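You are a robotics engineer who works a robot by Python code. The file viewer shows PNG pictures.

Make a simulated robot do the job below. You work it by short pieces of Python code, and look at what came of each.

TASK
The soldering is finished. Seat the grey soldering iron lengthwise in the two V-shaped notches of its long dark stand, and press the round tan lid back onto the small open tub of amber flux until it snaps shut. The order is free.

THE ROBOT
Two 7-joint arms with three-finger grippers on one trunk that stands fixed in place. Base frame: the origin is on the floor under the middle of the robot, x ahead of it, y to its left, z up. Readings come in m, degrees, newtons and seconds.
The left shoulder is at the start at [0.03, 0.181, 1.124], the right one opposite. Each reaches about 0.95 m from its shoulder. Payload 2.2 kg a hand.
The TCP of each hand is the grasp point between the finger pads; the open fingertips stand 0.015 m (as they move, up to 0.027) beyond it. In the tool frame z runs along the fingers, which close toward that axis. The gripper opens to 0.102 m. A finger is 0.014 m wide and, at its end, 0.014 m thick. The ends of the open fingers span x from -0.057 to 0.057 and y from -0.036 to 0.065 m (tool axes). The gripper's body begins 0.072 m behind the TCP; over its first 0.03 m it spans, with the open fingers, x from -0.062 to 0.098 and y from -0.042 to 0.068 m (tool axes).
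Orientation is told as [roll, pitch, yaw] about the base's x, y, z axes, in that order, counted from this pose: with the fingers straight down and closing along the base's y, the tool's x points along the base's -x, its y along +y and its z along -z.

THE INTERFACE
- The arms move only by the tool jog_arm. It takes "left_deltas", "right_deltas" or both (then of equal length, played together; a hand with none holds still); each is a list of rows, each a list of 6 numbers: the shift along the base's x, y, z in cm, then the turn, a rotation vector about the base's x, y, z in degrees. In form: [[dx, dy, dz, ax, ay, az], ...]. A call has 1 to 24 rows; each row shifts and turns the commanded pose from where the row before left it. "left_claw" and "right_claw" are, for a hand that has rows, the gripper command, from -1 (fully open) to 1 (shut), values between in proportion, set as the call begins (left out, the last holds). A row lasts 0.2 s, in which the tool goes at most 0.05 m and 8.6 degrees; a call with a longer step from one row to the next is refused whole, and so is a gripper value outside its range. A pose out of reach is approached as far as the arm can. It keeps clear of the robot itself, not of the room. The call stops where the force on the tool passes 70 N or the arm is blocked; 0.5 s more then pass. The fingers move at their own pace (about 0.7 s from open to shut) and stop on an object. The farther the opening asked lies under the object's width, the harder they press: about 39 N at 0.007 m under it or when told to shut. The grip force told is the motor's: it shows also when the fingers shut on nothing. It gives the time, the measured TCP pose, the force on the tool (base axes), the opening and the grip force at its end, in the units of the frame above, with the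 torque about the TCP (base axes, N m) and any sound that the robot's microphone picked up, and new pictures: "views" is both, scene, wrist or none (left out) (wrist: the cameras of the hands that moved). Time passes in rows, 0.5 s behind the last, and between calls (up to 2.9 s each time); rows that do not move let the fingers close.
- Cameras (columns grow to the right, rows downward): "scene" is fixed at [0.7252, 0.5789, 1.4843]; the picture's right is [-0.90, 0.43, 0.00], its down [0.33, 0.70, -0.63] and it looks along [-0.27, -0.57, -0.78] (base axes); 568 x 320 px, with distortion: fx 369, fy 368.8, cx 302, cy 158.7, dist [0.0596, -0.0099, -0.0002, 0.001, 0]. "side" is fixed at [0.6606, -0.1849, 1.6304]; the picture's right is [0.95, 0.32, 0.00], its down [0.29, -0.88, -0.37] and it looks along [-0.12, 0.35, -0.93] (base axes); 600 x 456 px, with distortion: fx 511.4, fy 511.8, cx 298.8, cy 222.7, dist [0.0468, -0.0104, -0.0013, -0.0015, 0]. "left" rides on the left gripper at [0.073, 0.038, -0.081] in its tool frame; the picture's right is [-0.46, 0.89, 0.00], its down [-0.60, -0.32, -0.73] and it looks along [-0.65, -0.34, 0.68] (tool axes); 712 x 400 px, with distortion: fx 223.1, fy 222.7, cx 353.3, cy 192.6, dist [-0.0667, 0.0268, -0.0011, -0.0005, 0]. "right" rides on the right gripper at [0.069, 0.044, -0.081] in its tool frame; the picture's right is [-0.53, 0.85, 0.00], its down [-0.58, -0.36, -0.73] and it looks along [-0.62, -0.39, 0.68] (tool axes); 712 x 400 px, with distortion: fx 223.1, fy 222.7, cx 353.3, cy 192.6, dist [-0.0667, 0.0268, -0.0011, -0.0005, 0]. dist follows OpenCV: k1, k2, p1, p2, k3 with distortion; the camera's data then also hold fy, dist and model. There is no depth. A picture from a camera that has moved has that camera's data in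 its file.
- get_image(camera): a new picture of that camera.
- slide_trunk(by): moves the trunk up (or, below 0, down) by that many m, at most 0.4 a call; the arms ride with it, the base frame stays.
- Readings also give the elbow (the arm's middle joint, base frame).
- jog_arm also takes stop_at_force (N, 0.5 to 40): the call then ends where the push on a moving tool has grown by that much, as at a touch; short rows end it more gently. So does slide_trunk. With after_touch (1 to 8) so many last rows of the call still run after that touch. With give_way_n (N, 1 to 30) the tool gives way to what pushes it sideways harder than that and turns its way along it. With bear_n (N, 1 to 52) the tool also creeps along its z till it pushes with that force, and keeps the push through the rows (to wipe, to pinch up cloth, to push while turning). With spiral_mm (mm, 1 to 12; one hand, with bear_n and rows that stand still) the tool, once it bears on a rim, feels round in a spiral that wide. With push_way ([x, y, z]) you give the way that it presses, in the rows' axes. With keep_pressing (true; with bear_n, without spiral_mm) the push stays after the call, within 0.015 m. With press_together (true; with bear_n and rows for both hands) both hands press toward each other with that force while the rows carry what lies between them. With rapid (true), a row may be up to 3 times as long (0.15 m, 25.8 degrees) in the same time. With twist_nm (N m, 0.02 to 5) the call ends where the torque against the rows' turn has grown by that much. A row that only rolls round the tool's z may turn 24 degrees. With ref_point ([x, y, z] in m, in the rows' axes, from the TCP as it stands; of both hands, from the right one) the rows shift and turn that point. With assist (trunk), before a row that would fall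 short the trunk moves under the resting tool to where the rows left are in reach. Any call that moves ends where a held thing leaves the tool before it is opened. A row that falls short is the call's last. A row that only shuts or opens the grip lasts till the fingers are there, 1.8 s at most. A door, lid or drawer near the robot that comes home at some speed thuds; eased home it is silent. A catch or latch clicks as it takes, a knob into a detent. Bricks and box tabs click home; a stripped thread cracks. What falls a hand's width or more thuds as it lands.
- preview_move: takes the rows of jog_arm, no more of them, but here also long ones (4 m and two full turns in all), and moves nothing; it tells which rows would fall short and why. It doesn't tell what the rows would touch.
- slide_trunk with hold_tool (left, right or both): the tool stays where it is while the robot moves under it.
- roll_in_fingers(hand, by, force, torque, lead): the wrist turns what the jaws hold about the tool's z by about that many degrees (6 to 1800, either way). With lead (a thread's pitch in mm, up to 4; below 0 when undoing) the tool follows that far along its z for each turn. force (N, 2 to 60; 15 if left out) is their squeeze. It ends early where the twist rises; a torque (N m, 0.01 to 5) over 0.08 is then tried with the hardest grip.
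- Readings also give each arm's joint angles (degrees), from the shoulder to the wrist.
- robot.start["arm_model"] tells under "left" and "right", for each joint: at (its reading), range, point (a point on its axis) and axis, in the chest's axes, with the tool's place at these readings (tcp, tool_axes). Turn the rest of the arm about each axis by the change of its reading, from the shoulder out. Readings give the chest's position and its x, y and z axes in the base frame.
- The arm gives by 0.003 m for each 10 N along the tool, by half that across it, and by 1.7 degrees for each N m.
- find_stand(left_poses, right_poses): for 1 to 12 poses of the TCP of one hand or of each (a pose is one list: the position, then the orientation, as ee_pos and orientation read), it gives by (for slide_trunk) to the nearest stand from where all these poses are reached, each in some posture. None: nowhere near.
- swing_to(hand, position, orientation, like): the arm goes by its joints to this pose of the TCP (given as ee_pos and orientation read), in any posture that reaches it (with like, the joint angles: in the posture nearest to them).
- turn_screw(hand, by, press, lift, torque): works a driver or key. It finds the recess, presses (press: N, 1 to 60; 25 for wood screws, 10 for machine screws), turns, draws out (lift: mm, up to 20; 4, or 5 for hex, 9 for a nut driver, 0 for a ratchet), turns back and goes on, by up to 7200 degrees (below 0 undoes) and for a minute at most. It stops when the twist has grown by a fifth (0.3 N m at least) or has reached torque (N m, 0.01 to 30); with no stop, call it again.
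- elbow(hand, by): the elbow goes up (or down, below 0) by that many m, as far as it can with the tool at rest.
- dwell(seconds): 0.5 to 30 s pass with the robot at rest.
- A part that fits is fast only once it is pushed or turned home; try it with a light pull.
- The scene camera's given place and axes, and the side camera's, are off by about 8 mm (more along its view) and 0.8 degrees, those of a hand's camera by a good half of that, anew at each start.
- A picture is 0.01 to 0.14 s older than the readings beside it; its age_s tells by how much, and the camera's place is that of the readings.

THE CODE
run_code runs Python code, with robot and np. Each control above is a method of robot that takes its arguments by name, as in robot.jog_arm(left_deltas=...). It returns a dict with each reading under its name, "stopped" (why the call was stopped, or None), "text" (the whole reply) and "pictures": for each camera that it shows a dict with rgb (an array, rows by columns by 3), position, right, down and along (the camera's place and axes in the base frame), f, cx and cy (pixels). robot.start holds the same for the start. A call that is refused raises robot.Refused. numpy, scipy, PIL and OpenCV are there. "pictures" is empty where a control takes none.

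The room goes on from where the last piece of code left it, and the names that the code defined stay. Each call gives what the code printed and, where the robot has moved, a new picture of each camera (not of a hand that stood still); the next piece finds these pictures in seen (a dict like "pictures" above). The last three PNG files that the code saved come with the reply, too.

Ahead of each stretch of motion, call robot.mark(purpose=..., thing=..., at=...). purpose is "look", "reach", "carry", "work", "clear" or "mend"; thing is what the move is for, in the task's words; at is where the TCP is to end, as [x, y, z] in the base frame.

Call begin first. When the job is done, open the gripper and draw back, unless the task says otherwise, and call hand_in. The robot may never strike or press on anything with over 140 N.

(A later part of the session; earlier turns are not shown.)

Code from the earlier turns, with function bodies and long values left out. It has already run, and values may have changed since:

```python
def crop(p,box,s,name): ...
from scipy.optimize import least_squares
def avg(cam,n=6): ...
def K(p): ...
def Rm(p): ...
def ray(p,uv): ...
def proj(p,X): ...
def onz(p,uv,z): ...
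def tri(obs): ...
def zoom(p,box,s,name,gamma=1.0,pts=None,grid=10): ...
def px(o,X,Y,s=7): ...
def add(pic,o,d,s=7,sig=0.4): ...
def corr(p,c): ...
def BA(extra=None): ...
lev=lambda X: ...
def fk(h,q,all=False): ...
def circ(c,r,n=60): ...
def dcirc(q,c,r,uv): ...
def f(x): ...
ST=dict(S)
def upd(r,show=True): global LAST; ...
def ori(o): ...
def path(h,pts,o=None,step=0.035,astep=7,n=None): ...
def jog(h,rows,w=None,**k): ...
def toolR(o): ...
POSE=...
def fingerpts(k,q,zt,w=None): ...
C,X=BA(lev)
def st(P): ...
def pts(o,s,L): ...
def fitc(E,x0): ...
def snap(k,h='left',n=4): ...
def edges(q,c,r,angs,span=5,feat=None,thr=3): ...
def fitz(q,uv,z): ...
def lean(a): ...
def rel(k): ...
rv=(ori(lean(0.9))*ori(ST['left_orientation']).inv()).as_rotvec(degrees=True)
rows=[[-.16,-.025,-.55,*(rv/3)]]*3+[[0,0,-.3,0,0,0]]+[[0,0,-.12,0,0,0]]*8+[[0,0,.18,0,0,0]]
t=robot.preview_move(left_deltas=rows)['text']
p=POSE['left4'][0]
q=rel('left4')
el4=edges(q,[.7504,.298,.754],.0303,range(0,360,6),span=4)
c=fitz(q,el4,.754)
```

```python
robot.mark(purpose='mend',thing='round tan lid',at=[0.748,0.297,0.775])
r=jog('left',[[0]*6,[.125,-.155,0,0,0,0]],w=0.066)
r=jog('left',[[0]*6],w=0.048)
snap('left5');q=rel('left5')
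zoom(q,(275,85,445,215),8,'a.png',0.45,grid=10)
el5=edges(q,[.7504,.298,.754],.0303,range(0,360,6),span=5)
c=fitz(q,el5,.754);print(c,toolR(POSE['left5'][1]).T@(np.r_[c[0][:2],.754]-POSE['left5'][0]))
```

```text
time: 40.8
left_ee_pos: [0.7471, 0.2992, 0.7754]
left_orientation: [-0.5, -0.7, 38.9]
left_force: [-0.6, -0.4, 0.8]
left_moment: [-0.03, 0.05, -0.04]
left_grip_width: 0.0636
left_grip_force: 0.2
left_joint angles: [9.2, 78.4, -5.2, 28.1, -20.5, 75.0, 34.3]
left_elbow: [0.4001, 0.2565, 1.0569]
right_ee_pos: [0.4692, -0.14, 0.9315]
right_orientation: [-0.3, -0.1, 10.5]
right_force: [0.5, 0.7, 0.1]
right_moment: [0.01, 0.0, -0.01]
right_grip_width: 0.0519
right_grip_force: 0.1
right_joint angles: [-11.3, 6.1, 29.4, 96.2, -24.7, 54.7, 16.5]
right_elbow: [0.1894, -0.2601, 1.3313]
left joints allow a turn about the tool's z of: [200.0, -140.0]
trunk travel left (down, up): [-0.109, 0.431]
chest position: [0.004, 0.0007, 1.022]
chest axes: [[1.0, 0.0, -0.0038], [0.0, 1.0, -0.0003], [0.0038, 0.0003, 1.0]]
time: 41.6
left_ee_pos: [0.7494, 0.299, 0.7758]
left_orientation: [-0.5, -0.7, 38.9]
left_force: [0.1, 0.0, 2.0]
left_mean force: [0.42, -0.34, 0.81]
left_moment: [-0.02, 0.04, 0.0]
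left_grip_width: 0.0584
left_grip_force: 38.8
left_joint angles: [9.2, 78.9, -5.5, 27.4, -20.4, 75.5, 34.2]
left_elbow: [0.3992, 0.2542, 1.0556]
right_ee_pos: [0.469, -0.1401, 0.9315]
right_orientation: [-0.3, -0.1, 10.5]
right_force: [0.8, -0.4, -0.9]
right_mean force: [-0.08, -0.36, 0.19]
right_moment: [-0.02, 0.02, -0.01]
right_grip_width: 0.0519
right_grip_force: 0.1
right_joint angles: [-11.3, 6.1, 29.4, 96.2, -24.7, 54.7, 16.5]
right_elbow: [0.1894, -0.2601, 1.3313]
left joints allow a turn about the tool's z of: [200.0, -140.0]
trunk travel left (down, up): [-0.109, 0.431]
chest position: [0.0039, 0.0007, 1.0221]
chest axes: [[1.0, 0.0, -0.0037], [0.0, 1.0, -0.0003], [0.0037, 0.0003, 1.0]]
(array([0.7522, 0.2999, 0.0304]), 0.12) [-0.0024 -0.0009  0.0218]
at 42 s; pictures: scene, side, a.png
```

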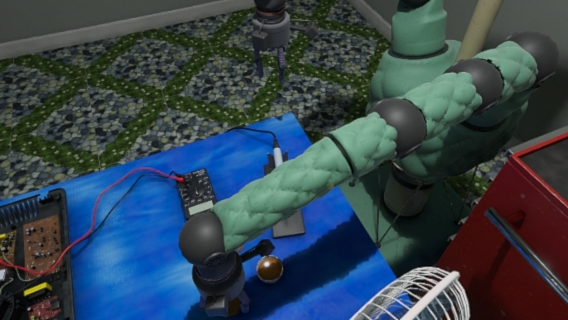

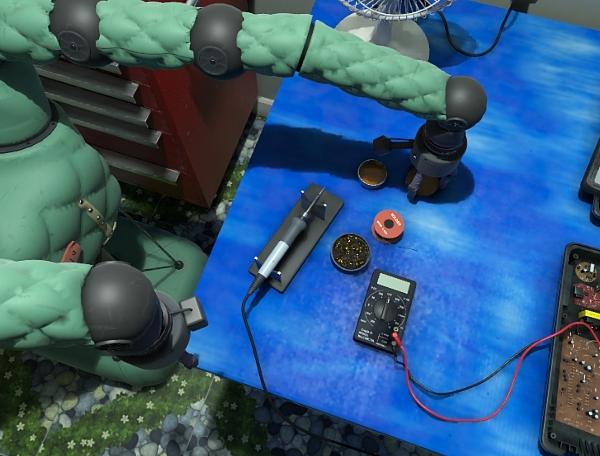

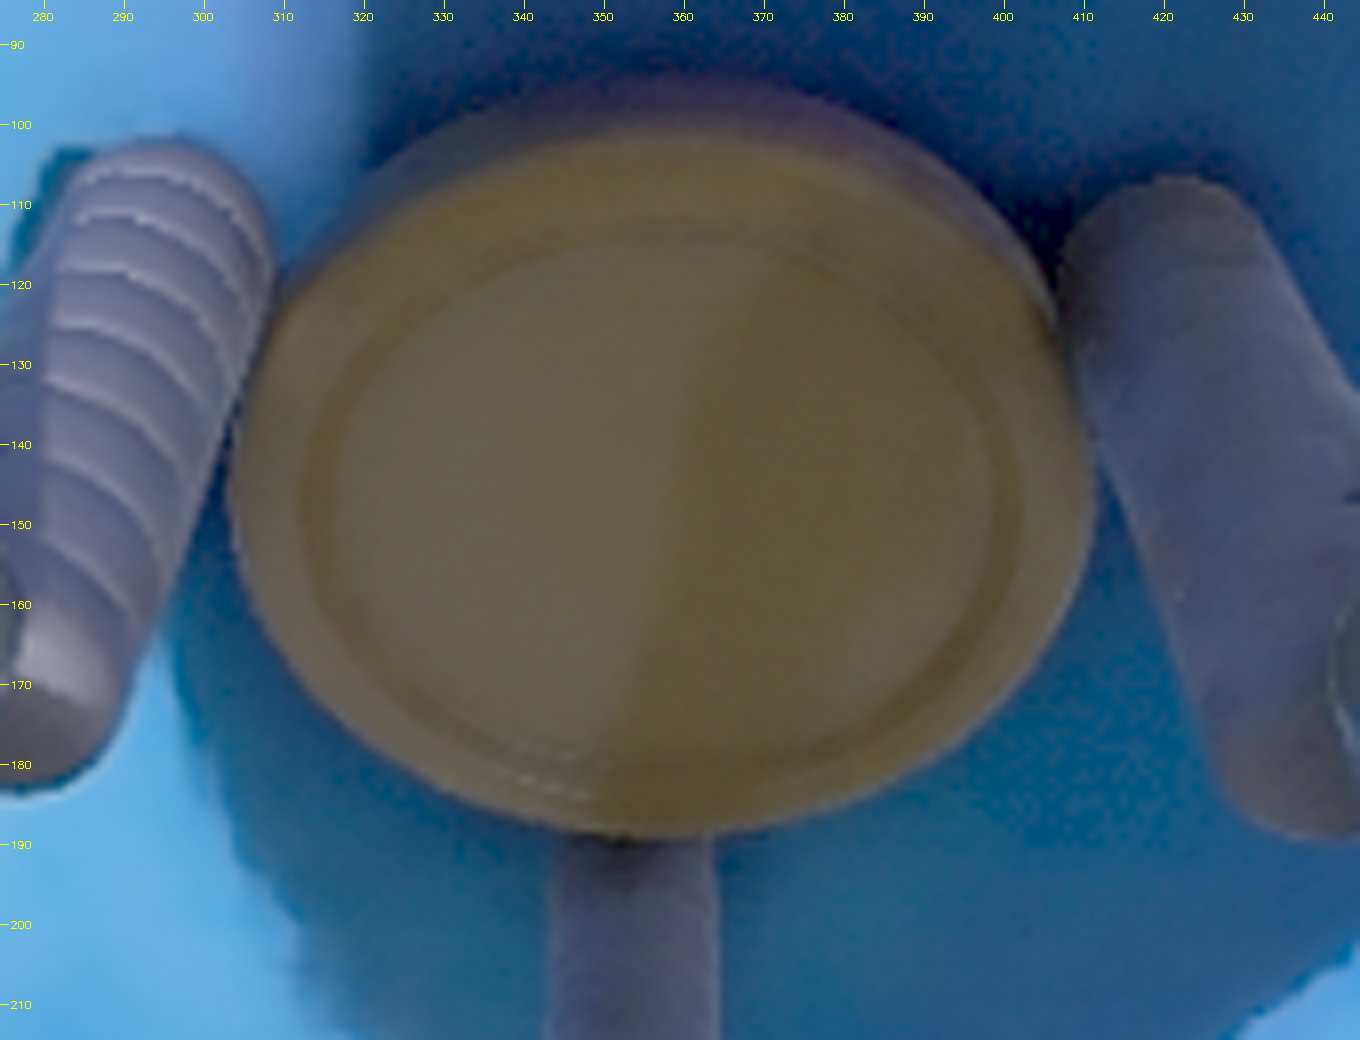

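```python
p=np.array(ST['left_ee_pos']);tgt=p+[-0.0932,-0.0197,0.045]
rows=path('left',[p+[-.006,-.001,.045],tgt],None,step=.018)
print(robot.preview_move(left_deltas=rows)['text'])
robot.mark(purpose='carry',thing='round tan lid',at=tgt.tolist())
r=jog('left',rows)
snap('left6',n=6);q=rel('left6');p=POSE['left6'][0];R=toolR(POSE['left6'][1])
lc=p+R@[-.0024,-.0009,.0218]
el6=edges(q,lc,.0304,range(0,360,6),span=3);print(lc,fitz(q,el6,lc[2]))
zoom(q,(275,60,445,215),8,'a.png',0.5,grid=10,pts=proj(q,circ([lc[0],lc[1],.768],.0277,36)))
zoom(avg('side',4),(320,110,430,215),8,'b.png',0.6)
zoom(avg('scene',4),(220,220,320,310),8,'c.png',0.6)
```

```text
every row is in reach
time: 44.8
left_ee_pos: [0.6563, 0.2789, 0.8216]
left_orientation: [-0.5, -0.7, 38.9]
left_force: [-0.3, -0.4, -0.7]
left_moment: [-0.02, 0.01, 0.0]
left_grip_width: 0.0584
left_grip_force: 38.7
left_joint angles: [7.5, 45.3, 10.1, 65.7, -23.8, 57.2, 44.1]
left_elbow: [0.3366, 0.2905, 1.2024]
right_ee_pos: [0.469, -0.14, 0.9315]
right_orientation: [-0.3, -0.1, 10.5]
right_force: [0.0, 0.5, 0.4]
right_moment: [-0.05, 0.03, -0.04]
right_grip_width: 0.0519
right_grip_force: 0.1
right_joint angles: [-11.3, 6.1, 29.4, 96.1, -24.7, 54.7, 16.4]
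right_elbow: [0.1865, -0.2613, 1.33]
left joints allow a turn about the tool's z of: [210.0, -130.0]
trunk travel left (down, up): [-0.109, 0.431]
chest position: [0.0036, 0.0008, 1.0221]
chest axes: [[1.0, 0.0, -0.0035], [0.0, 1.0, -0.0004], [0.0035, 0.0004, 1.0]]
[0.6591 0.2797 0.7998] (array([0.6594, 0.2802, 0.0299]), 0.49)
at 45 s; pictures: scene, left, side, a.png, b.png, c.png
```

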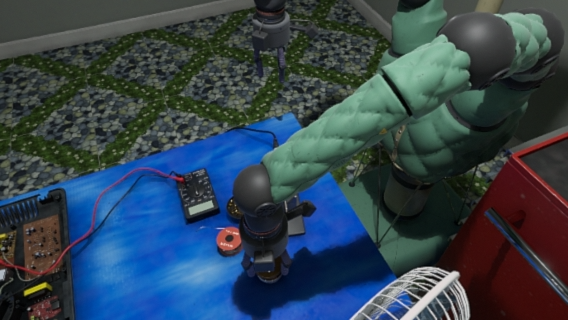

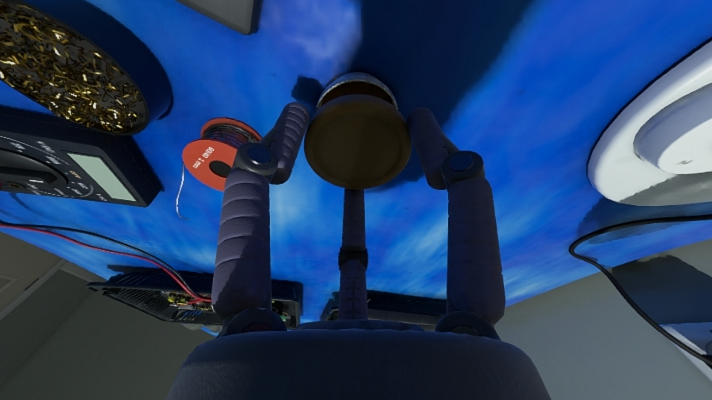

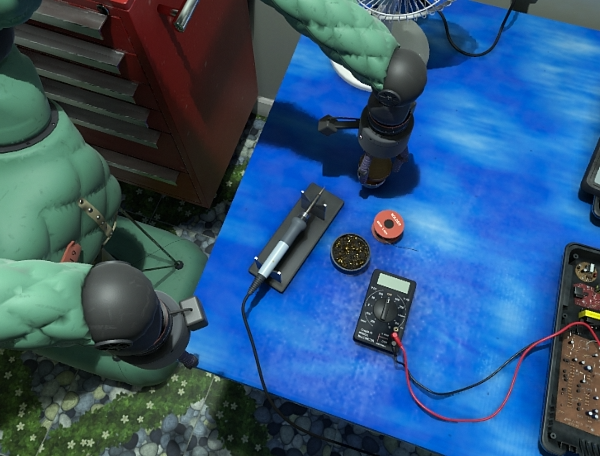

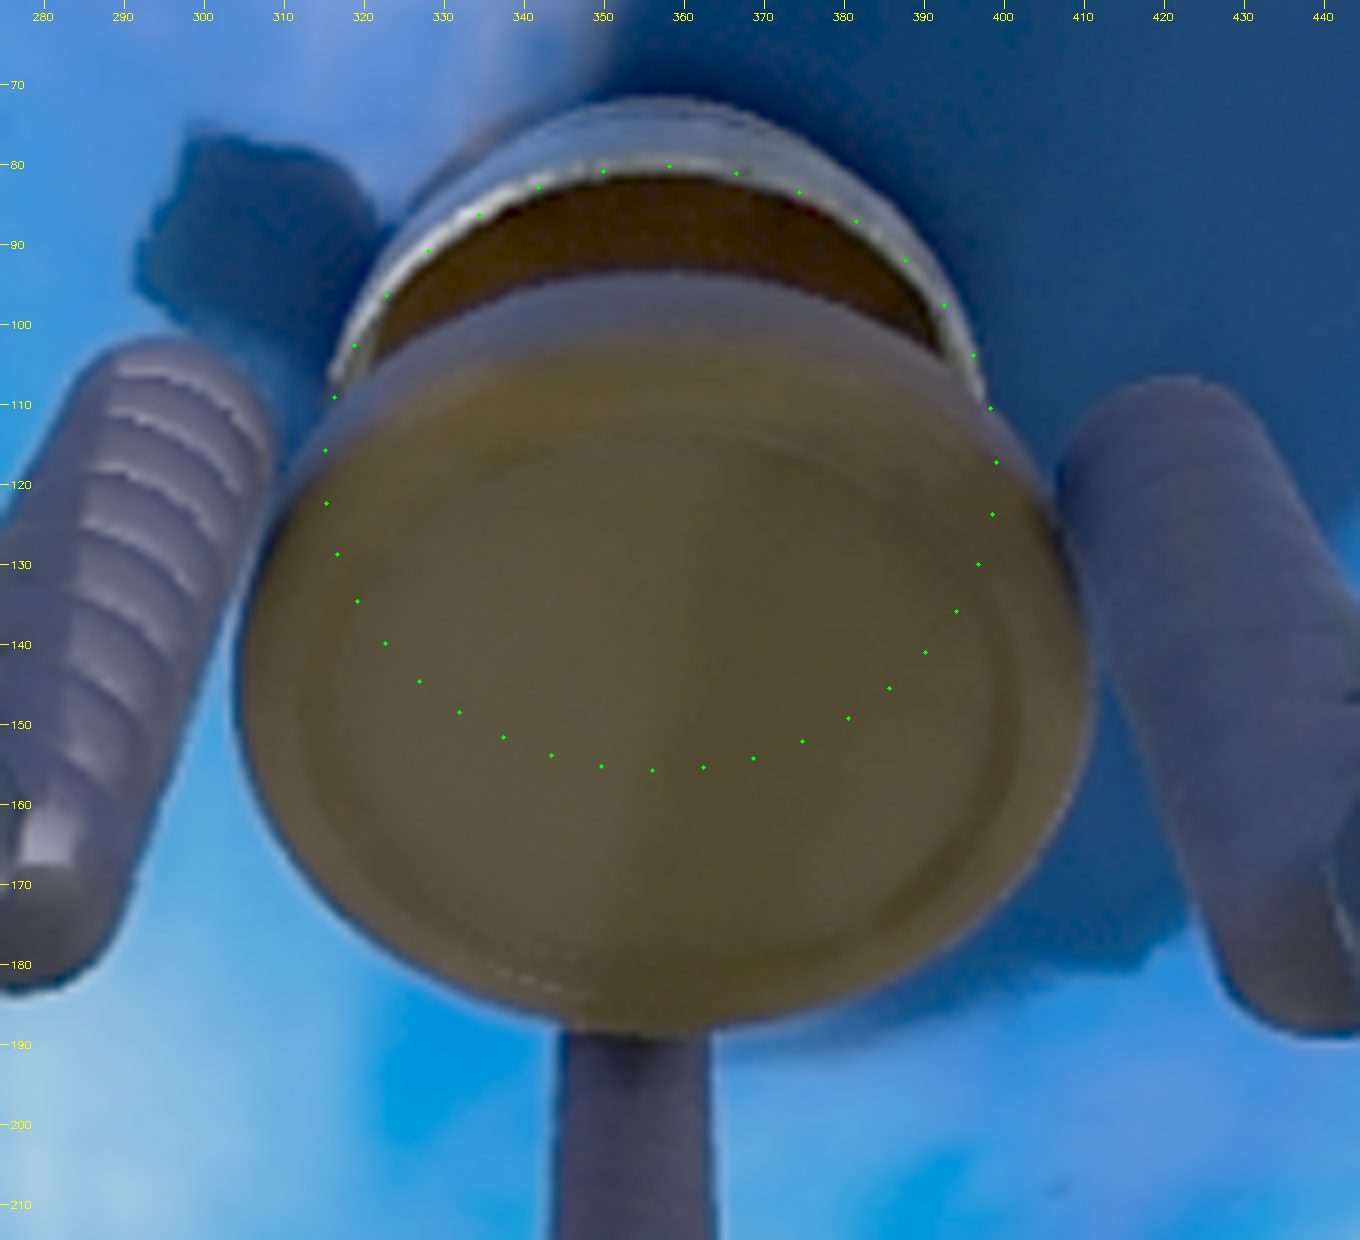

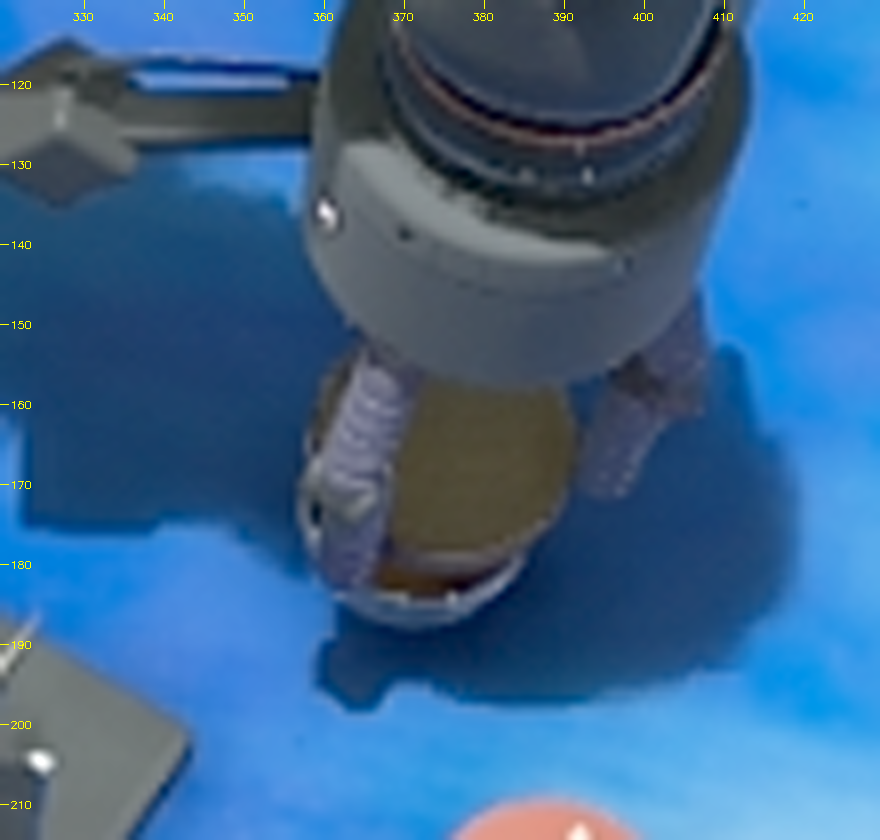

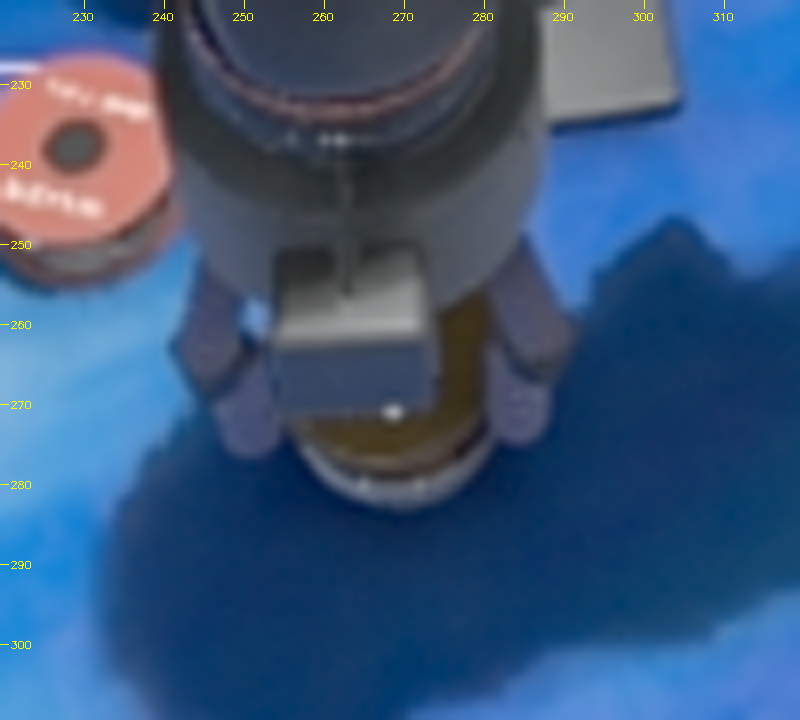

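```python
sd=corr(avg('side',4),C['side'])
e=edges(sd,[.659,.277,.798],.0303,range(-80,50,5),span=3)
W=np.array([onz(sd,a,.798)[:2] for a in e])
c=least_squares(lambda x:(np.linalg.norm(W-x,axis=1)-.0303)*1000,[.659,.277],loss='cauchy',x_scale=.001).x
off=c-[.6578,.2768];print('side offset',off)
if np.linalg.norm(off)<.004:
    p=np.array(ST['left_ee_pos'])
    robot.mark(purpose='carry',thing='round tan lid',at=[p[0]-.001,p[1]-.0005,.794])
    rows=[[-.11,-.05,-1.0,0,0,0],[0,0,-1.0,0,0,0]]+[[0,0,-.13,0,0,0]]*10
    r=jog('left',rows,stop_at_force=4)
    snap('left7');q=rel('left7')
    zoom(q,(275,60,445,215),8,'a.png',0.5,grid=10)
    zoom(avg('side',4),(320,110,430,215),8,'b.png',0.6)
    zoom(avg('right',4),(562,0,712,150),6,'c.png',0.6)
```

```text
side offset [ 0.0019 -0.0032]
time: 47.7
left_ee_pos: [0.6541, 0.2799, 0.7944]
left_orientation: [-0.5, -0.7, 38.9]
left_force: [0.0, -0.2, 0.3]
left_moment: [-0.02, -0.01, -0.03]
left_grip_width: 0.0584
left_grip_force: 38.8
left_joint angles: [8.3, 46.8, 11.3, 65.6, -24.5, 54.7, 44.5]
left_elbow: [0.34, 0.2922, 1.1928]
right_ee_pos: [0.469, -0.14, 0.9315]
right_orientation: [-0.3, -0.1, 10.5]
right_force: [-0.2, 1.3, 0.0]
right_moment: [0.0, -0.01, 0.04]
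right_grip_width: 0.0519
right_grip_force: 0.1
right_joint angles: [-11.3, 6.1, 29.4, 96.1, -24.7, 54.7, 16.4]
right_elbow: [0.1865, -0.2613, 1.33]
left joints allow a turn about the tool's z of: [210.0, -130.0]
trunk travel left (down, up): [-0.109, 0.431]
chest position: [0.0036, 0.0008, 1.022]
chest axes: [[1.0, 0.0, -0.0034], [0.0, 1.0, -0.0004], [0.0034, 0.0004, 1.0]]
stopped in row 10 (left hand): the force on the tool changed by as much as was asked; the commanded pose now lies on the row's line, as far along as the tool got
at 48 s; pictures: scene, left, side, a.png, b.png, c.png
```

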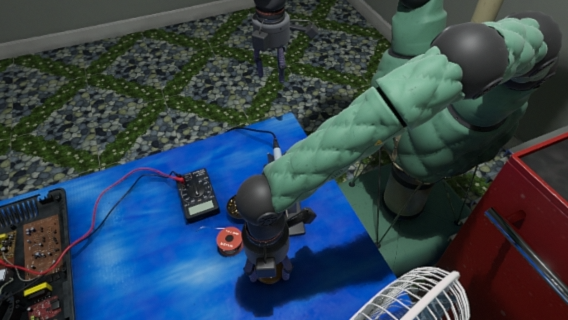

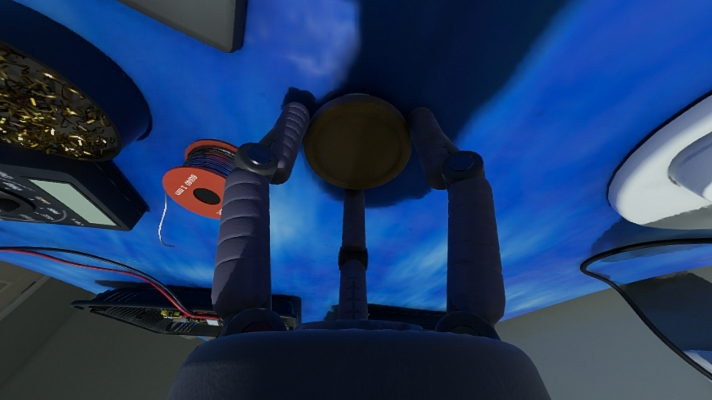

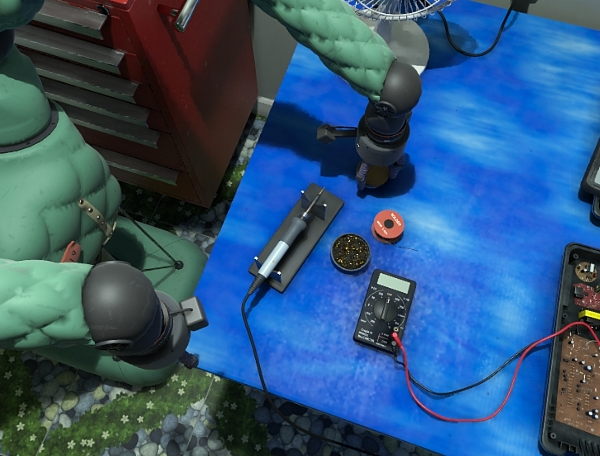

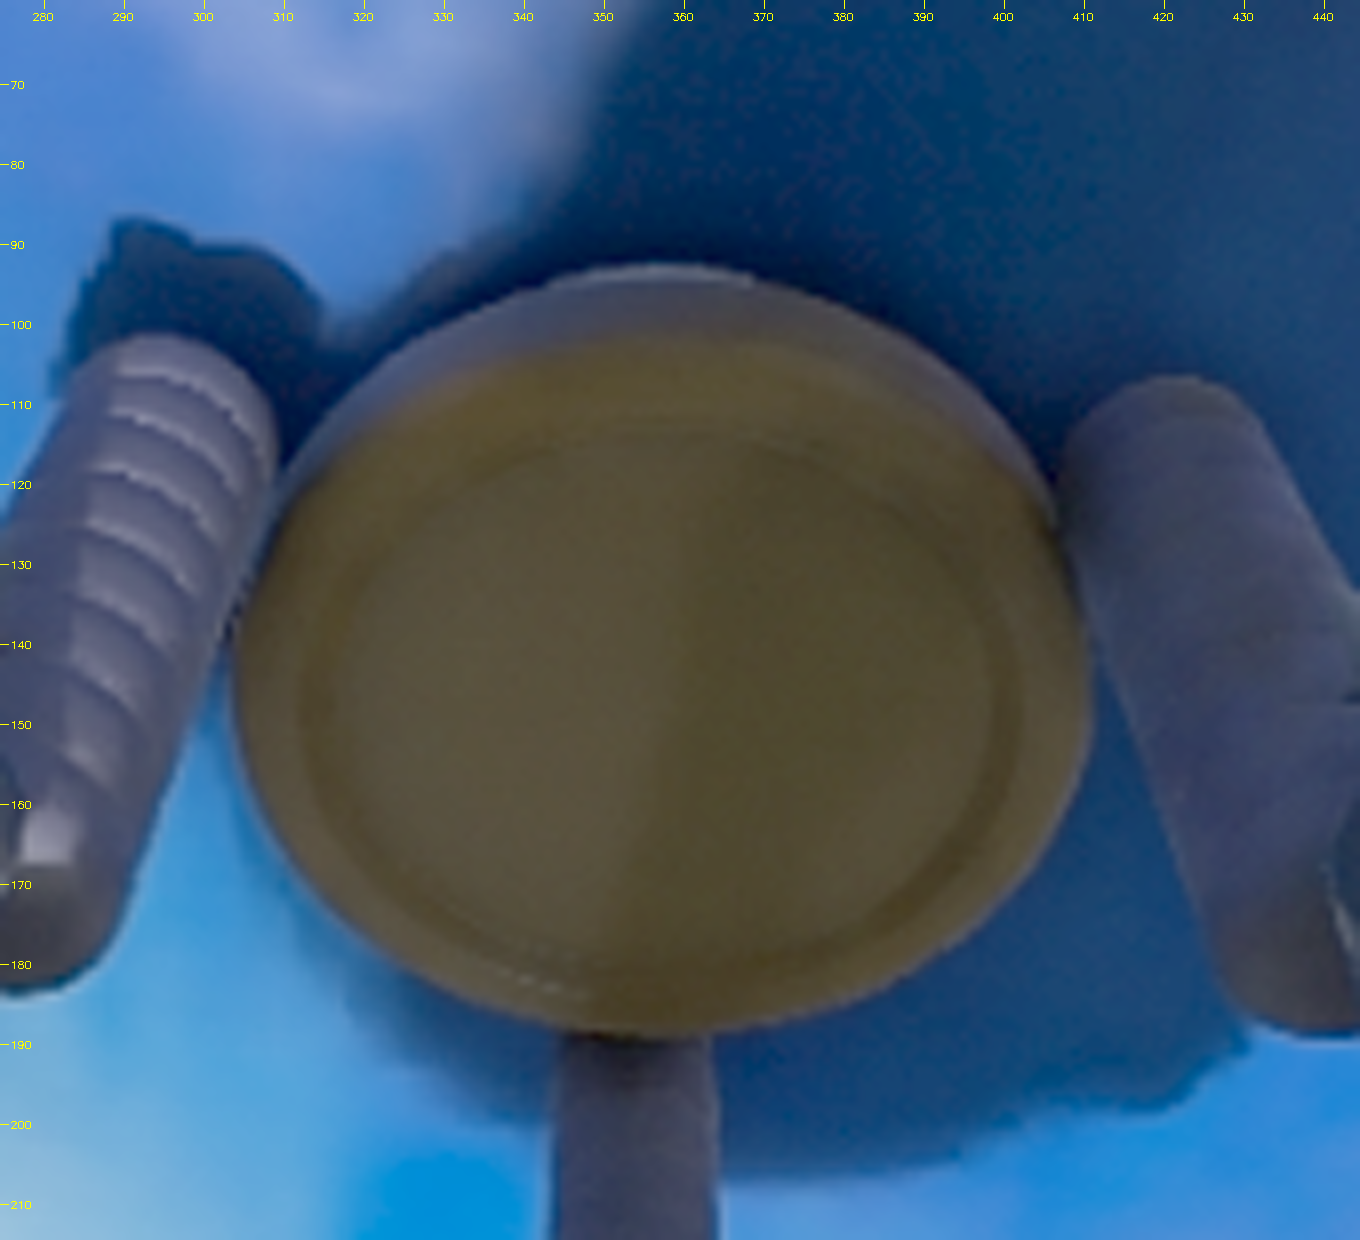

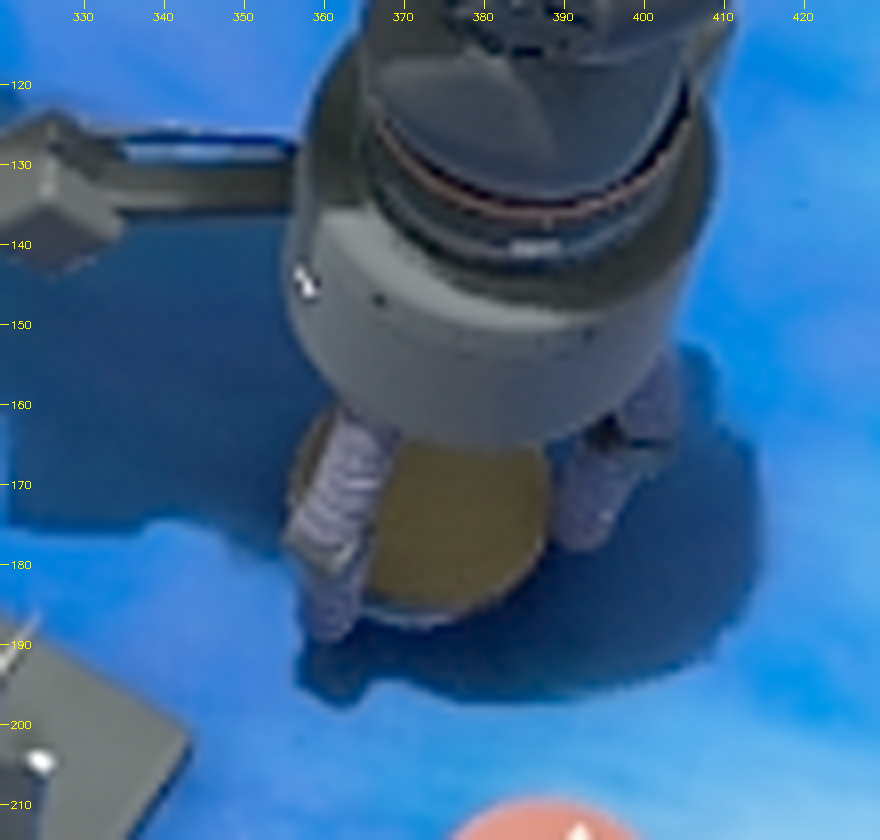

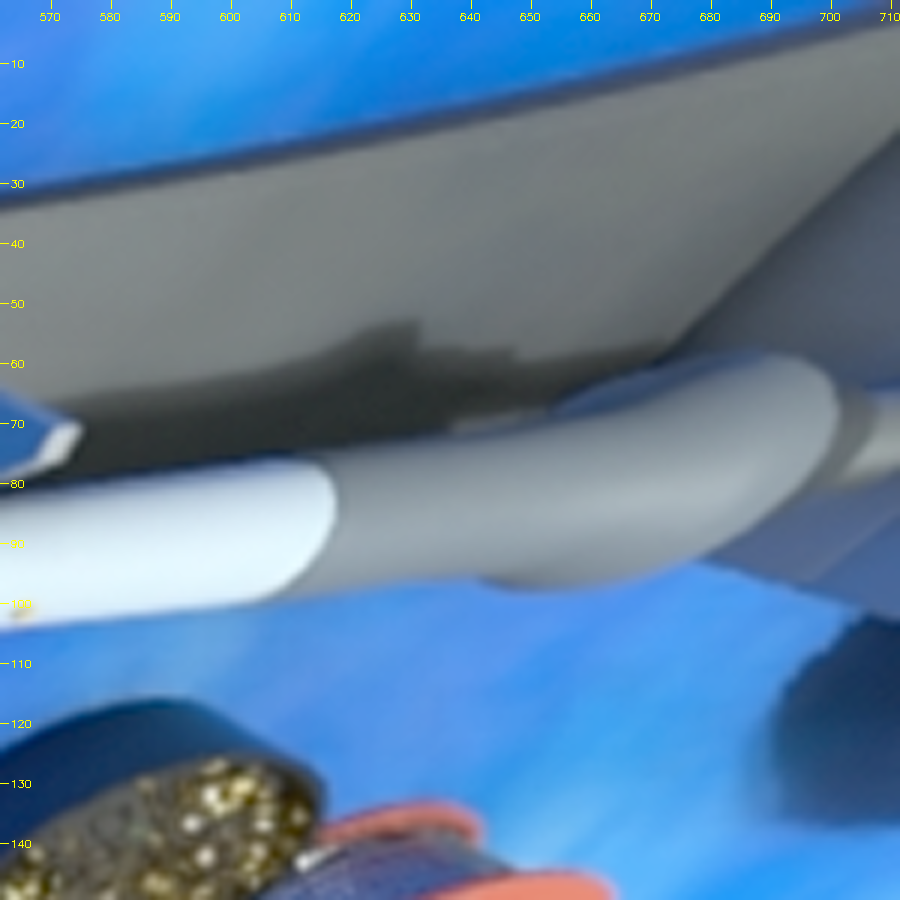

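```python
p=np.array(ST['left_ee_pos'])
robot.mark(purpose='work',thing='round tan lid',at=[p[0],p[1],.791])
r=jog('left',[[0]*6]*6,bear_n=22)
snap('left8');q=rel('left8')
zoom(q,(275,60,445,215),8,'a.png',0.5,grid=10)
zoom(avg('side',4),(320,110,430,215),8,'b.png',0.6)
```

```text
time: 49.0
left_ee_pos: [0.6563, 0.2791, 0.7932]
left_orientation: [-0.5, -0.8, 39.2]
left_force: [-5.9, -2.0, 22.1]
left_mean force: [-3.87, -0.85, 15.2]
left_moment: [-0.08, 0.32, -0.01]
left_grip_width: 0.0584
left_grip_force: 39.1
left_joint angles: [8.5, 47.7, 11.0, 64.5, -24.4, 55.1, 44.3]
left_elbow: [0.3473, 0.2931, 1.1846]
right_ee_pos: [0.4693, -0.1405, 0.9314]
right_orientation: [-0.2, -0.1, 10.5]
right_force: [-1.0, -0.7, -0.5]
right_mean force: [0.14, -0.02, 0.14]
right_moment: [0.0, 0.04, -0.02]
right_grip_width: 0.0519
right_grip_force: 0.0
right_joint angles: [-11.2, 6.4, 29.4, 95.9, -24.7, 54.7, 16.4]
right_elbow: [0.1895, -0.2589, 1.334]
left joints allow a turn about the tool's z of: [210.0, -130.0]
trunk travel left (down, up): [-0.109, 0.431]
chest position: [0.0018, -0.0009, 1.0237]
chest axes: [[1.0, 0.0, -0.0011], [0.0, 1.0, 0.0005], [0.0011, -0.0005, 1.0]]
heard: snap
at 49 s; pictures: scene, side, a.png, b.png
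```

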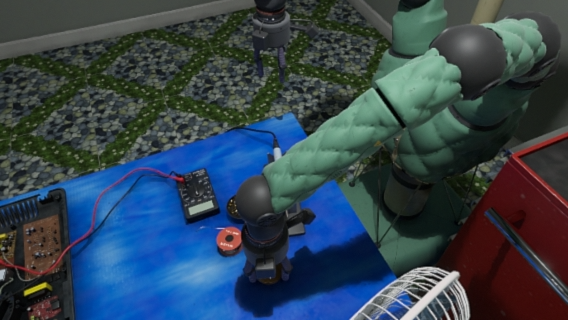

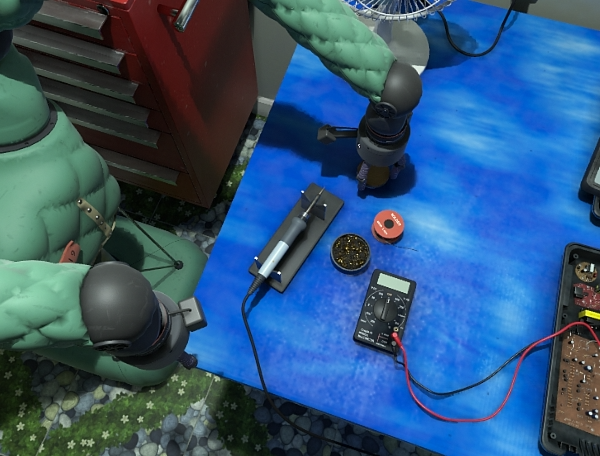

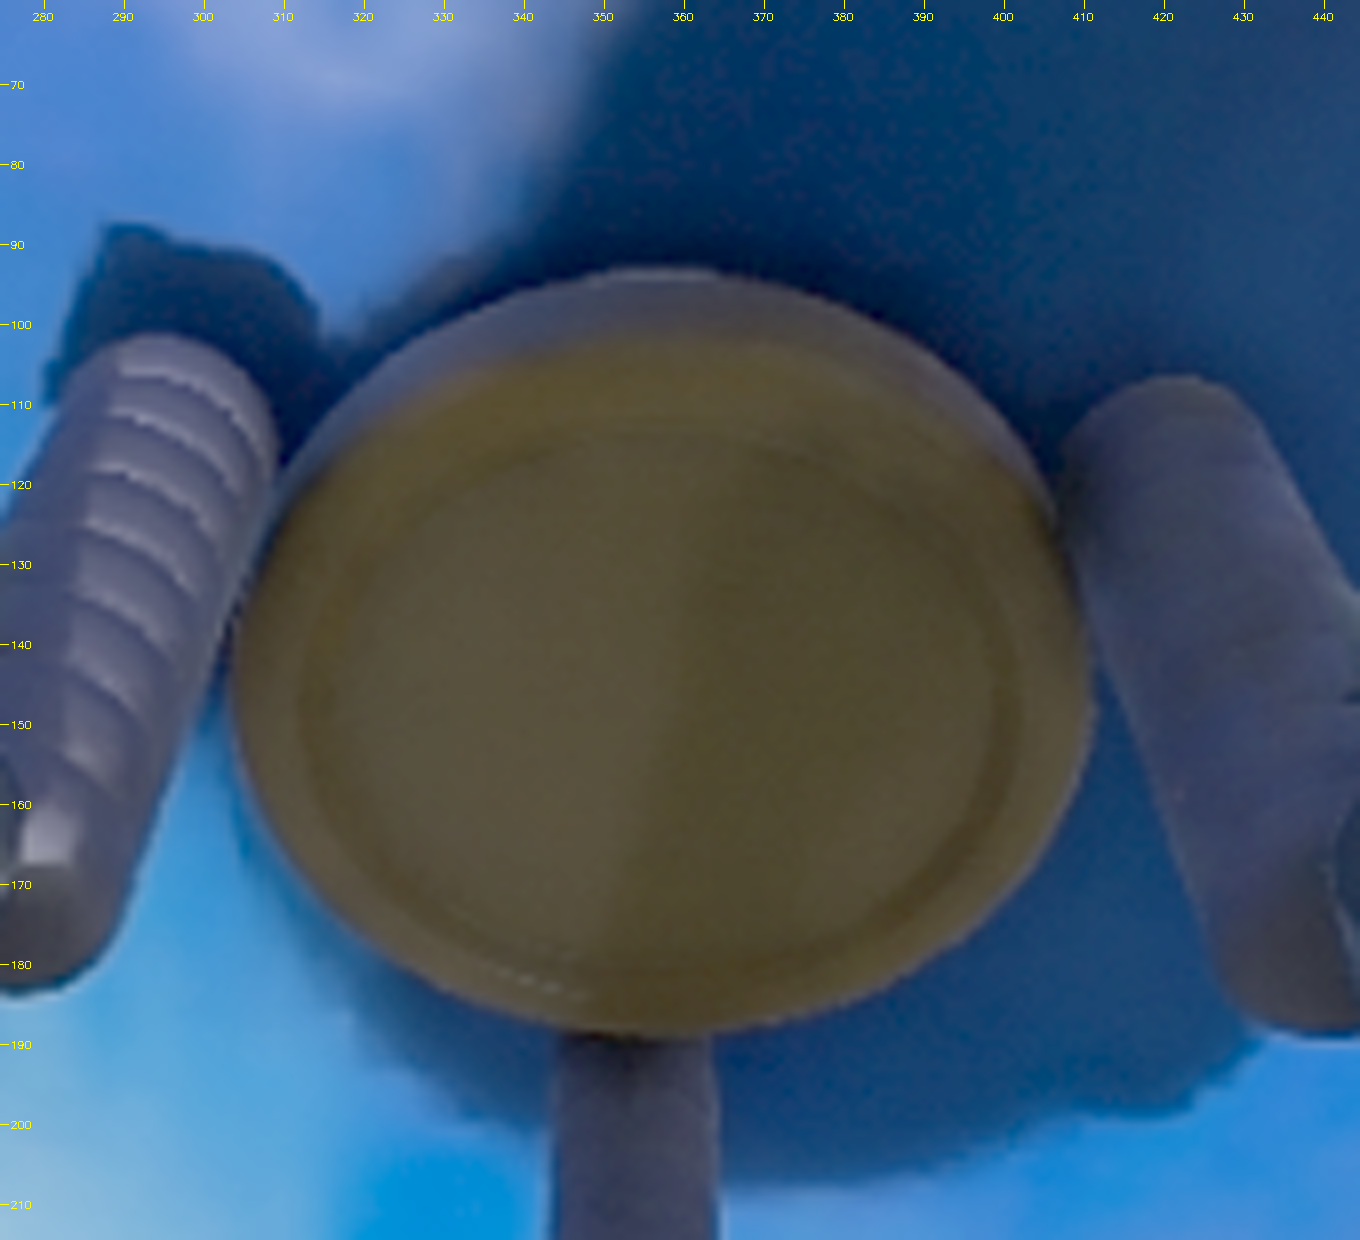

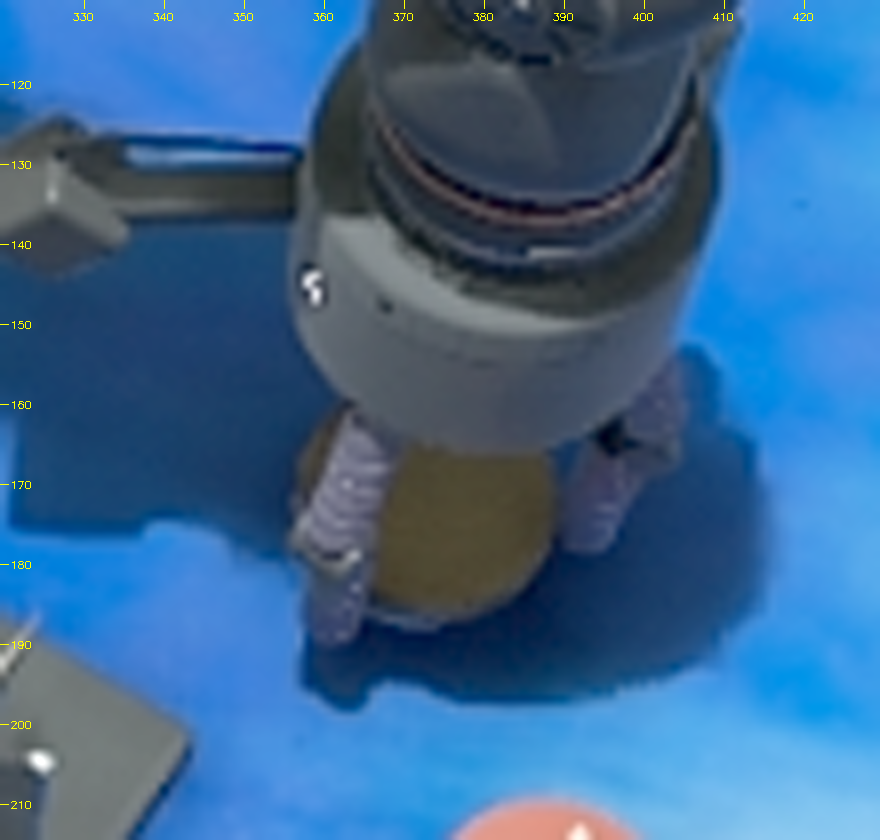

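```python
p=np.array(ST['left_ee_pos'])
robot.mark(purpose='work',thing='round tan lid',at=[p[0],p[1],p[2]+.008])
r=jog('left',[[0,0,.35,0,0,0]]*3)
snap('left9');q=rel('left9')
zoom(q,(275,60,445,215),8,'a.png',0.5,grid=10)
zoom(avg('side',4),(320,110,430,215),8,'b.png',0.6)
```

```text
time: 49.8
left_ee_pos: [0.6573, 0.2789, 0.793]
left_orientation: [-0.5, -0.8, 39.2]
left_force: [-0.8, 0.3, 5.9]
left_moment: [-0.02, 0.08, 0.01]
left_grip_width: 0.0584
left_grip_force: 38.8
left_joint angles: [8.4, 47.4, 11.1, 64.8, -24.4, 55.1, 44.3]
left_elbow: [0.3418, 0.2885, 1.19]
right_ee_pos: [0.4692, -0.1393, 0.9309]
right_orientation: [-0.3, -0.1, 10.5]
right_force: [-0.1, 0.1, -0.4]
right_moment: [-0.01, -0.03, -0.04]
right_grip_width: 0.0519
right_grip_force: 0.2
right_joint angles: [-11.2, 6.3, 29.4, 96.0, -24.7, 54.7, 16.4]
right_elbow: [0.1856, -0.2608, 1.3309]
left joints allow a turn about the tool's z of: [210.0, -130.0]
trunk travel left (down, up): [-0.109, 0.431]
chest position: [0.0038, -0.0001, 1.0233]
chest axes: [[1.0, 0.0, -0.0028], [0.0, 1.0, -0.0001], [0.0028, 0.0001, 1.0]]
at 50 s; pictures: scene, side, a.png, b.png
```

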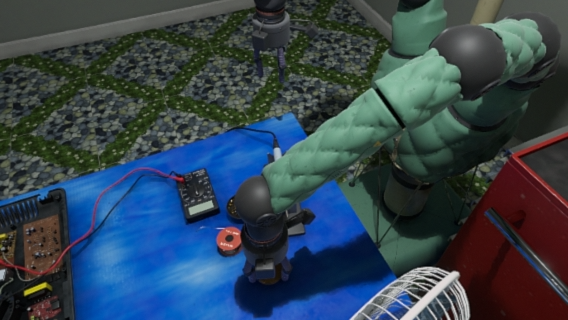

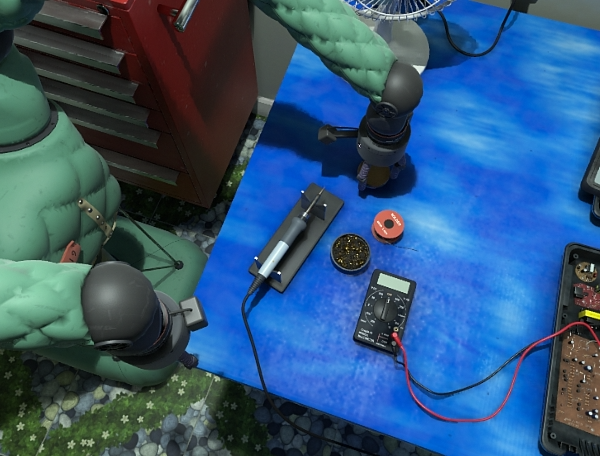

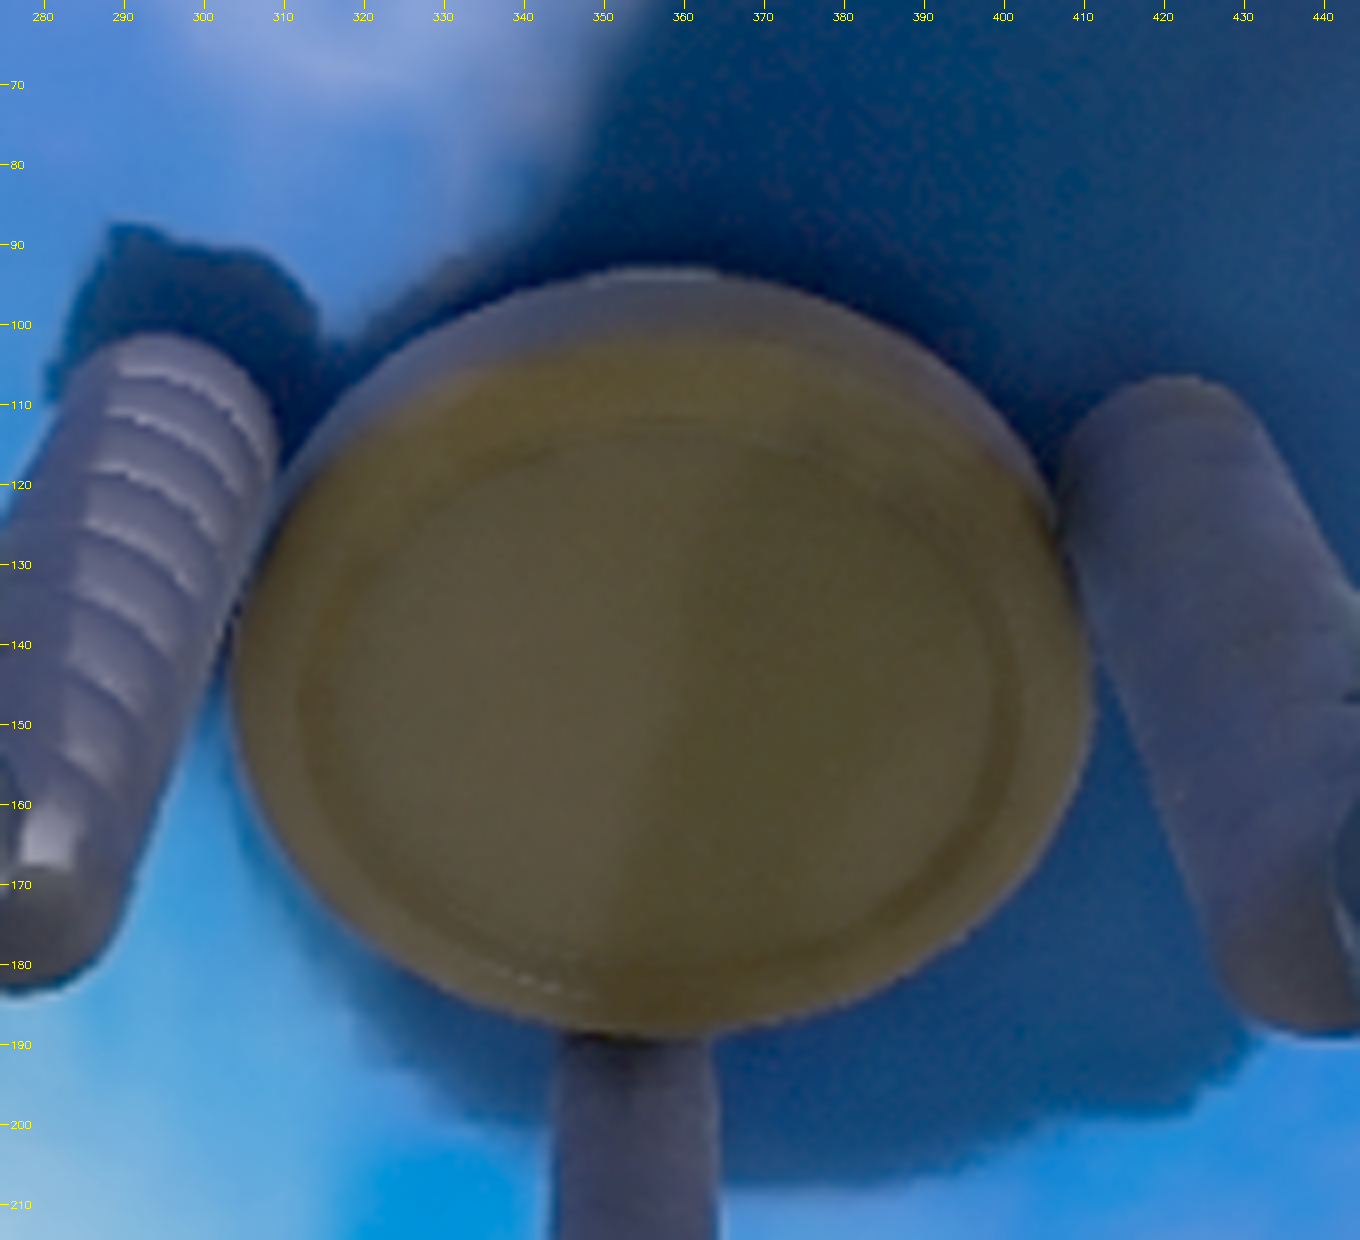

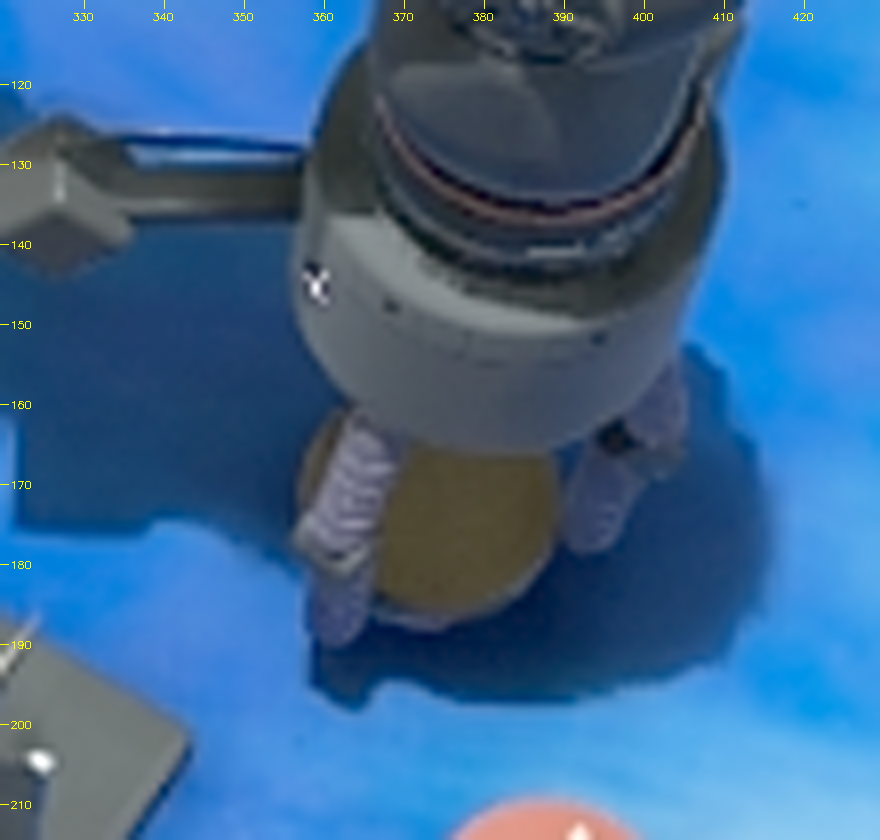

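```python
r=jog('left',[[0,0,.4,0,0,0]]*3)
snap('left10');q=rel('left10')
zoom(q,(275,60,445,215),8,'a.png',0.5,grid=10)
zoom(avg('side',4),(320,110,430,215),8,'b.png',0.6)
```

```text
time: 51.0
left_ee_pos: [0.6563, 0.2785, 0.803]
left_orientation: [-0.5, -0.8, 39.0]
left_force: [-0.1, 0.2, 0.4]
left_moment: [0.03, -0.02, 0.0]
left_grip_width: 0.0584
left_grip_force: 38.7
left_joint angles: [8.0, 46.4, 11.0, 65.2, -24.2, 55.8, 44.2]
left_elbow: [0.3415, 0.2893, 1.1967]
right_ee_pos: [0.4691, -0.1391, 0.9311]
right_orientation: [-0.3, -0.1, 10.5]
right_force: [-0.6, 0.7, -1.0]
right_moment: [-0.03, -0.01, -0.01]
right_grip_width: 0.0519
right_grip_force: 0.0
right_joint angles: [-11.3, 6.1, 29.4, 96.1, -24.7, 54.7, 16.4]
right_elbow: [0.1856, -0.2608, 1.3309]
left joints allow a turn about the tool's z of: [210.0, -130.0]
trunk travel left (down, up): [-0.109, 0.431]
chest position: [0.0036, 0.0009, 1.0232]
chest axes: [[1.0, 0.0, -0.0035], [0.0, 1.0, -0.0004], [0.0035, 0.0004, 1.0]]
at 51 s; pictures: scene, left, side, a.png, b.png
```

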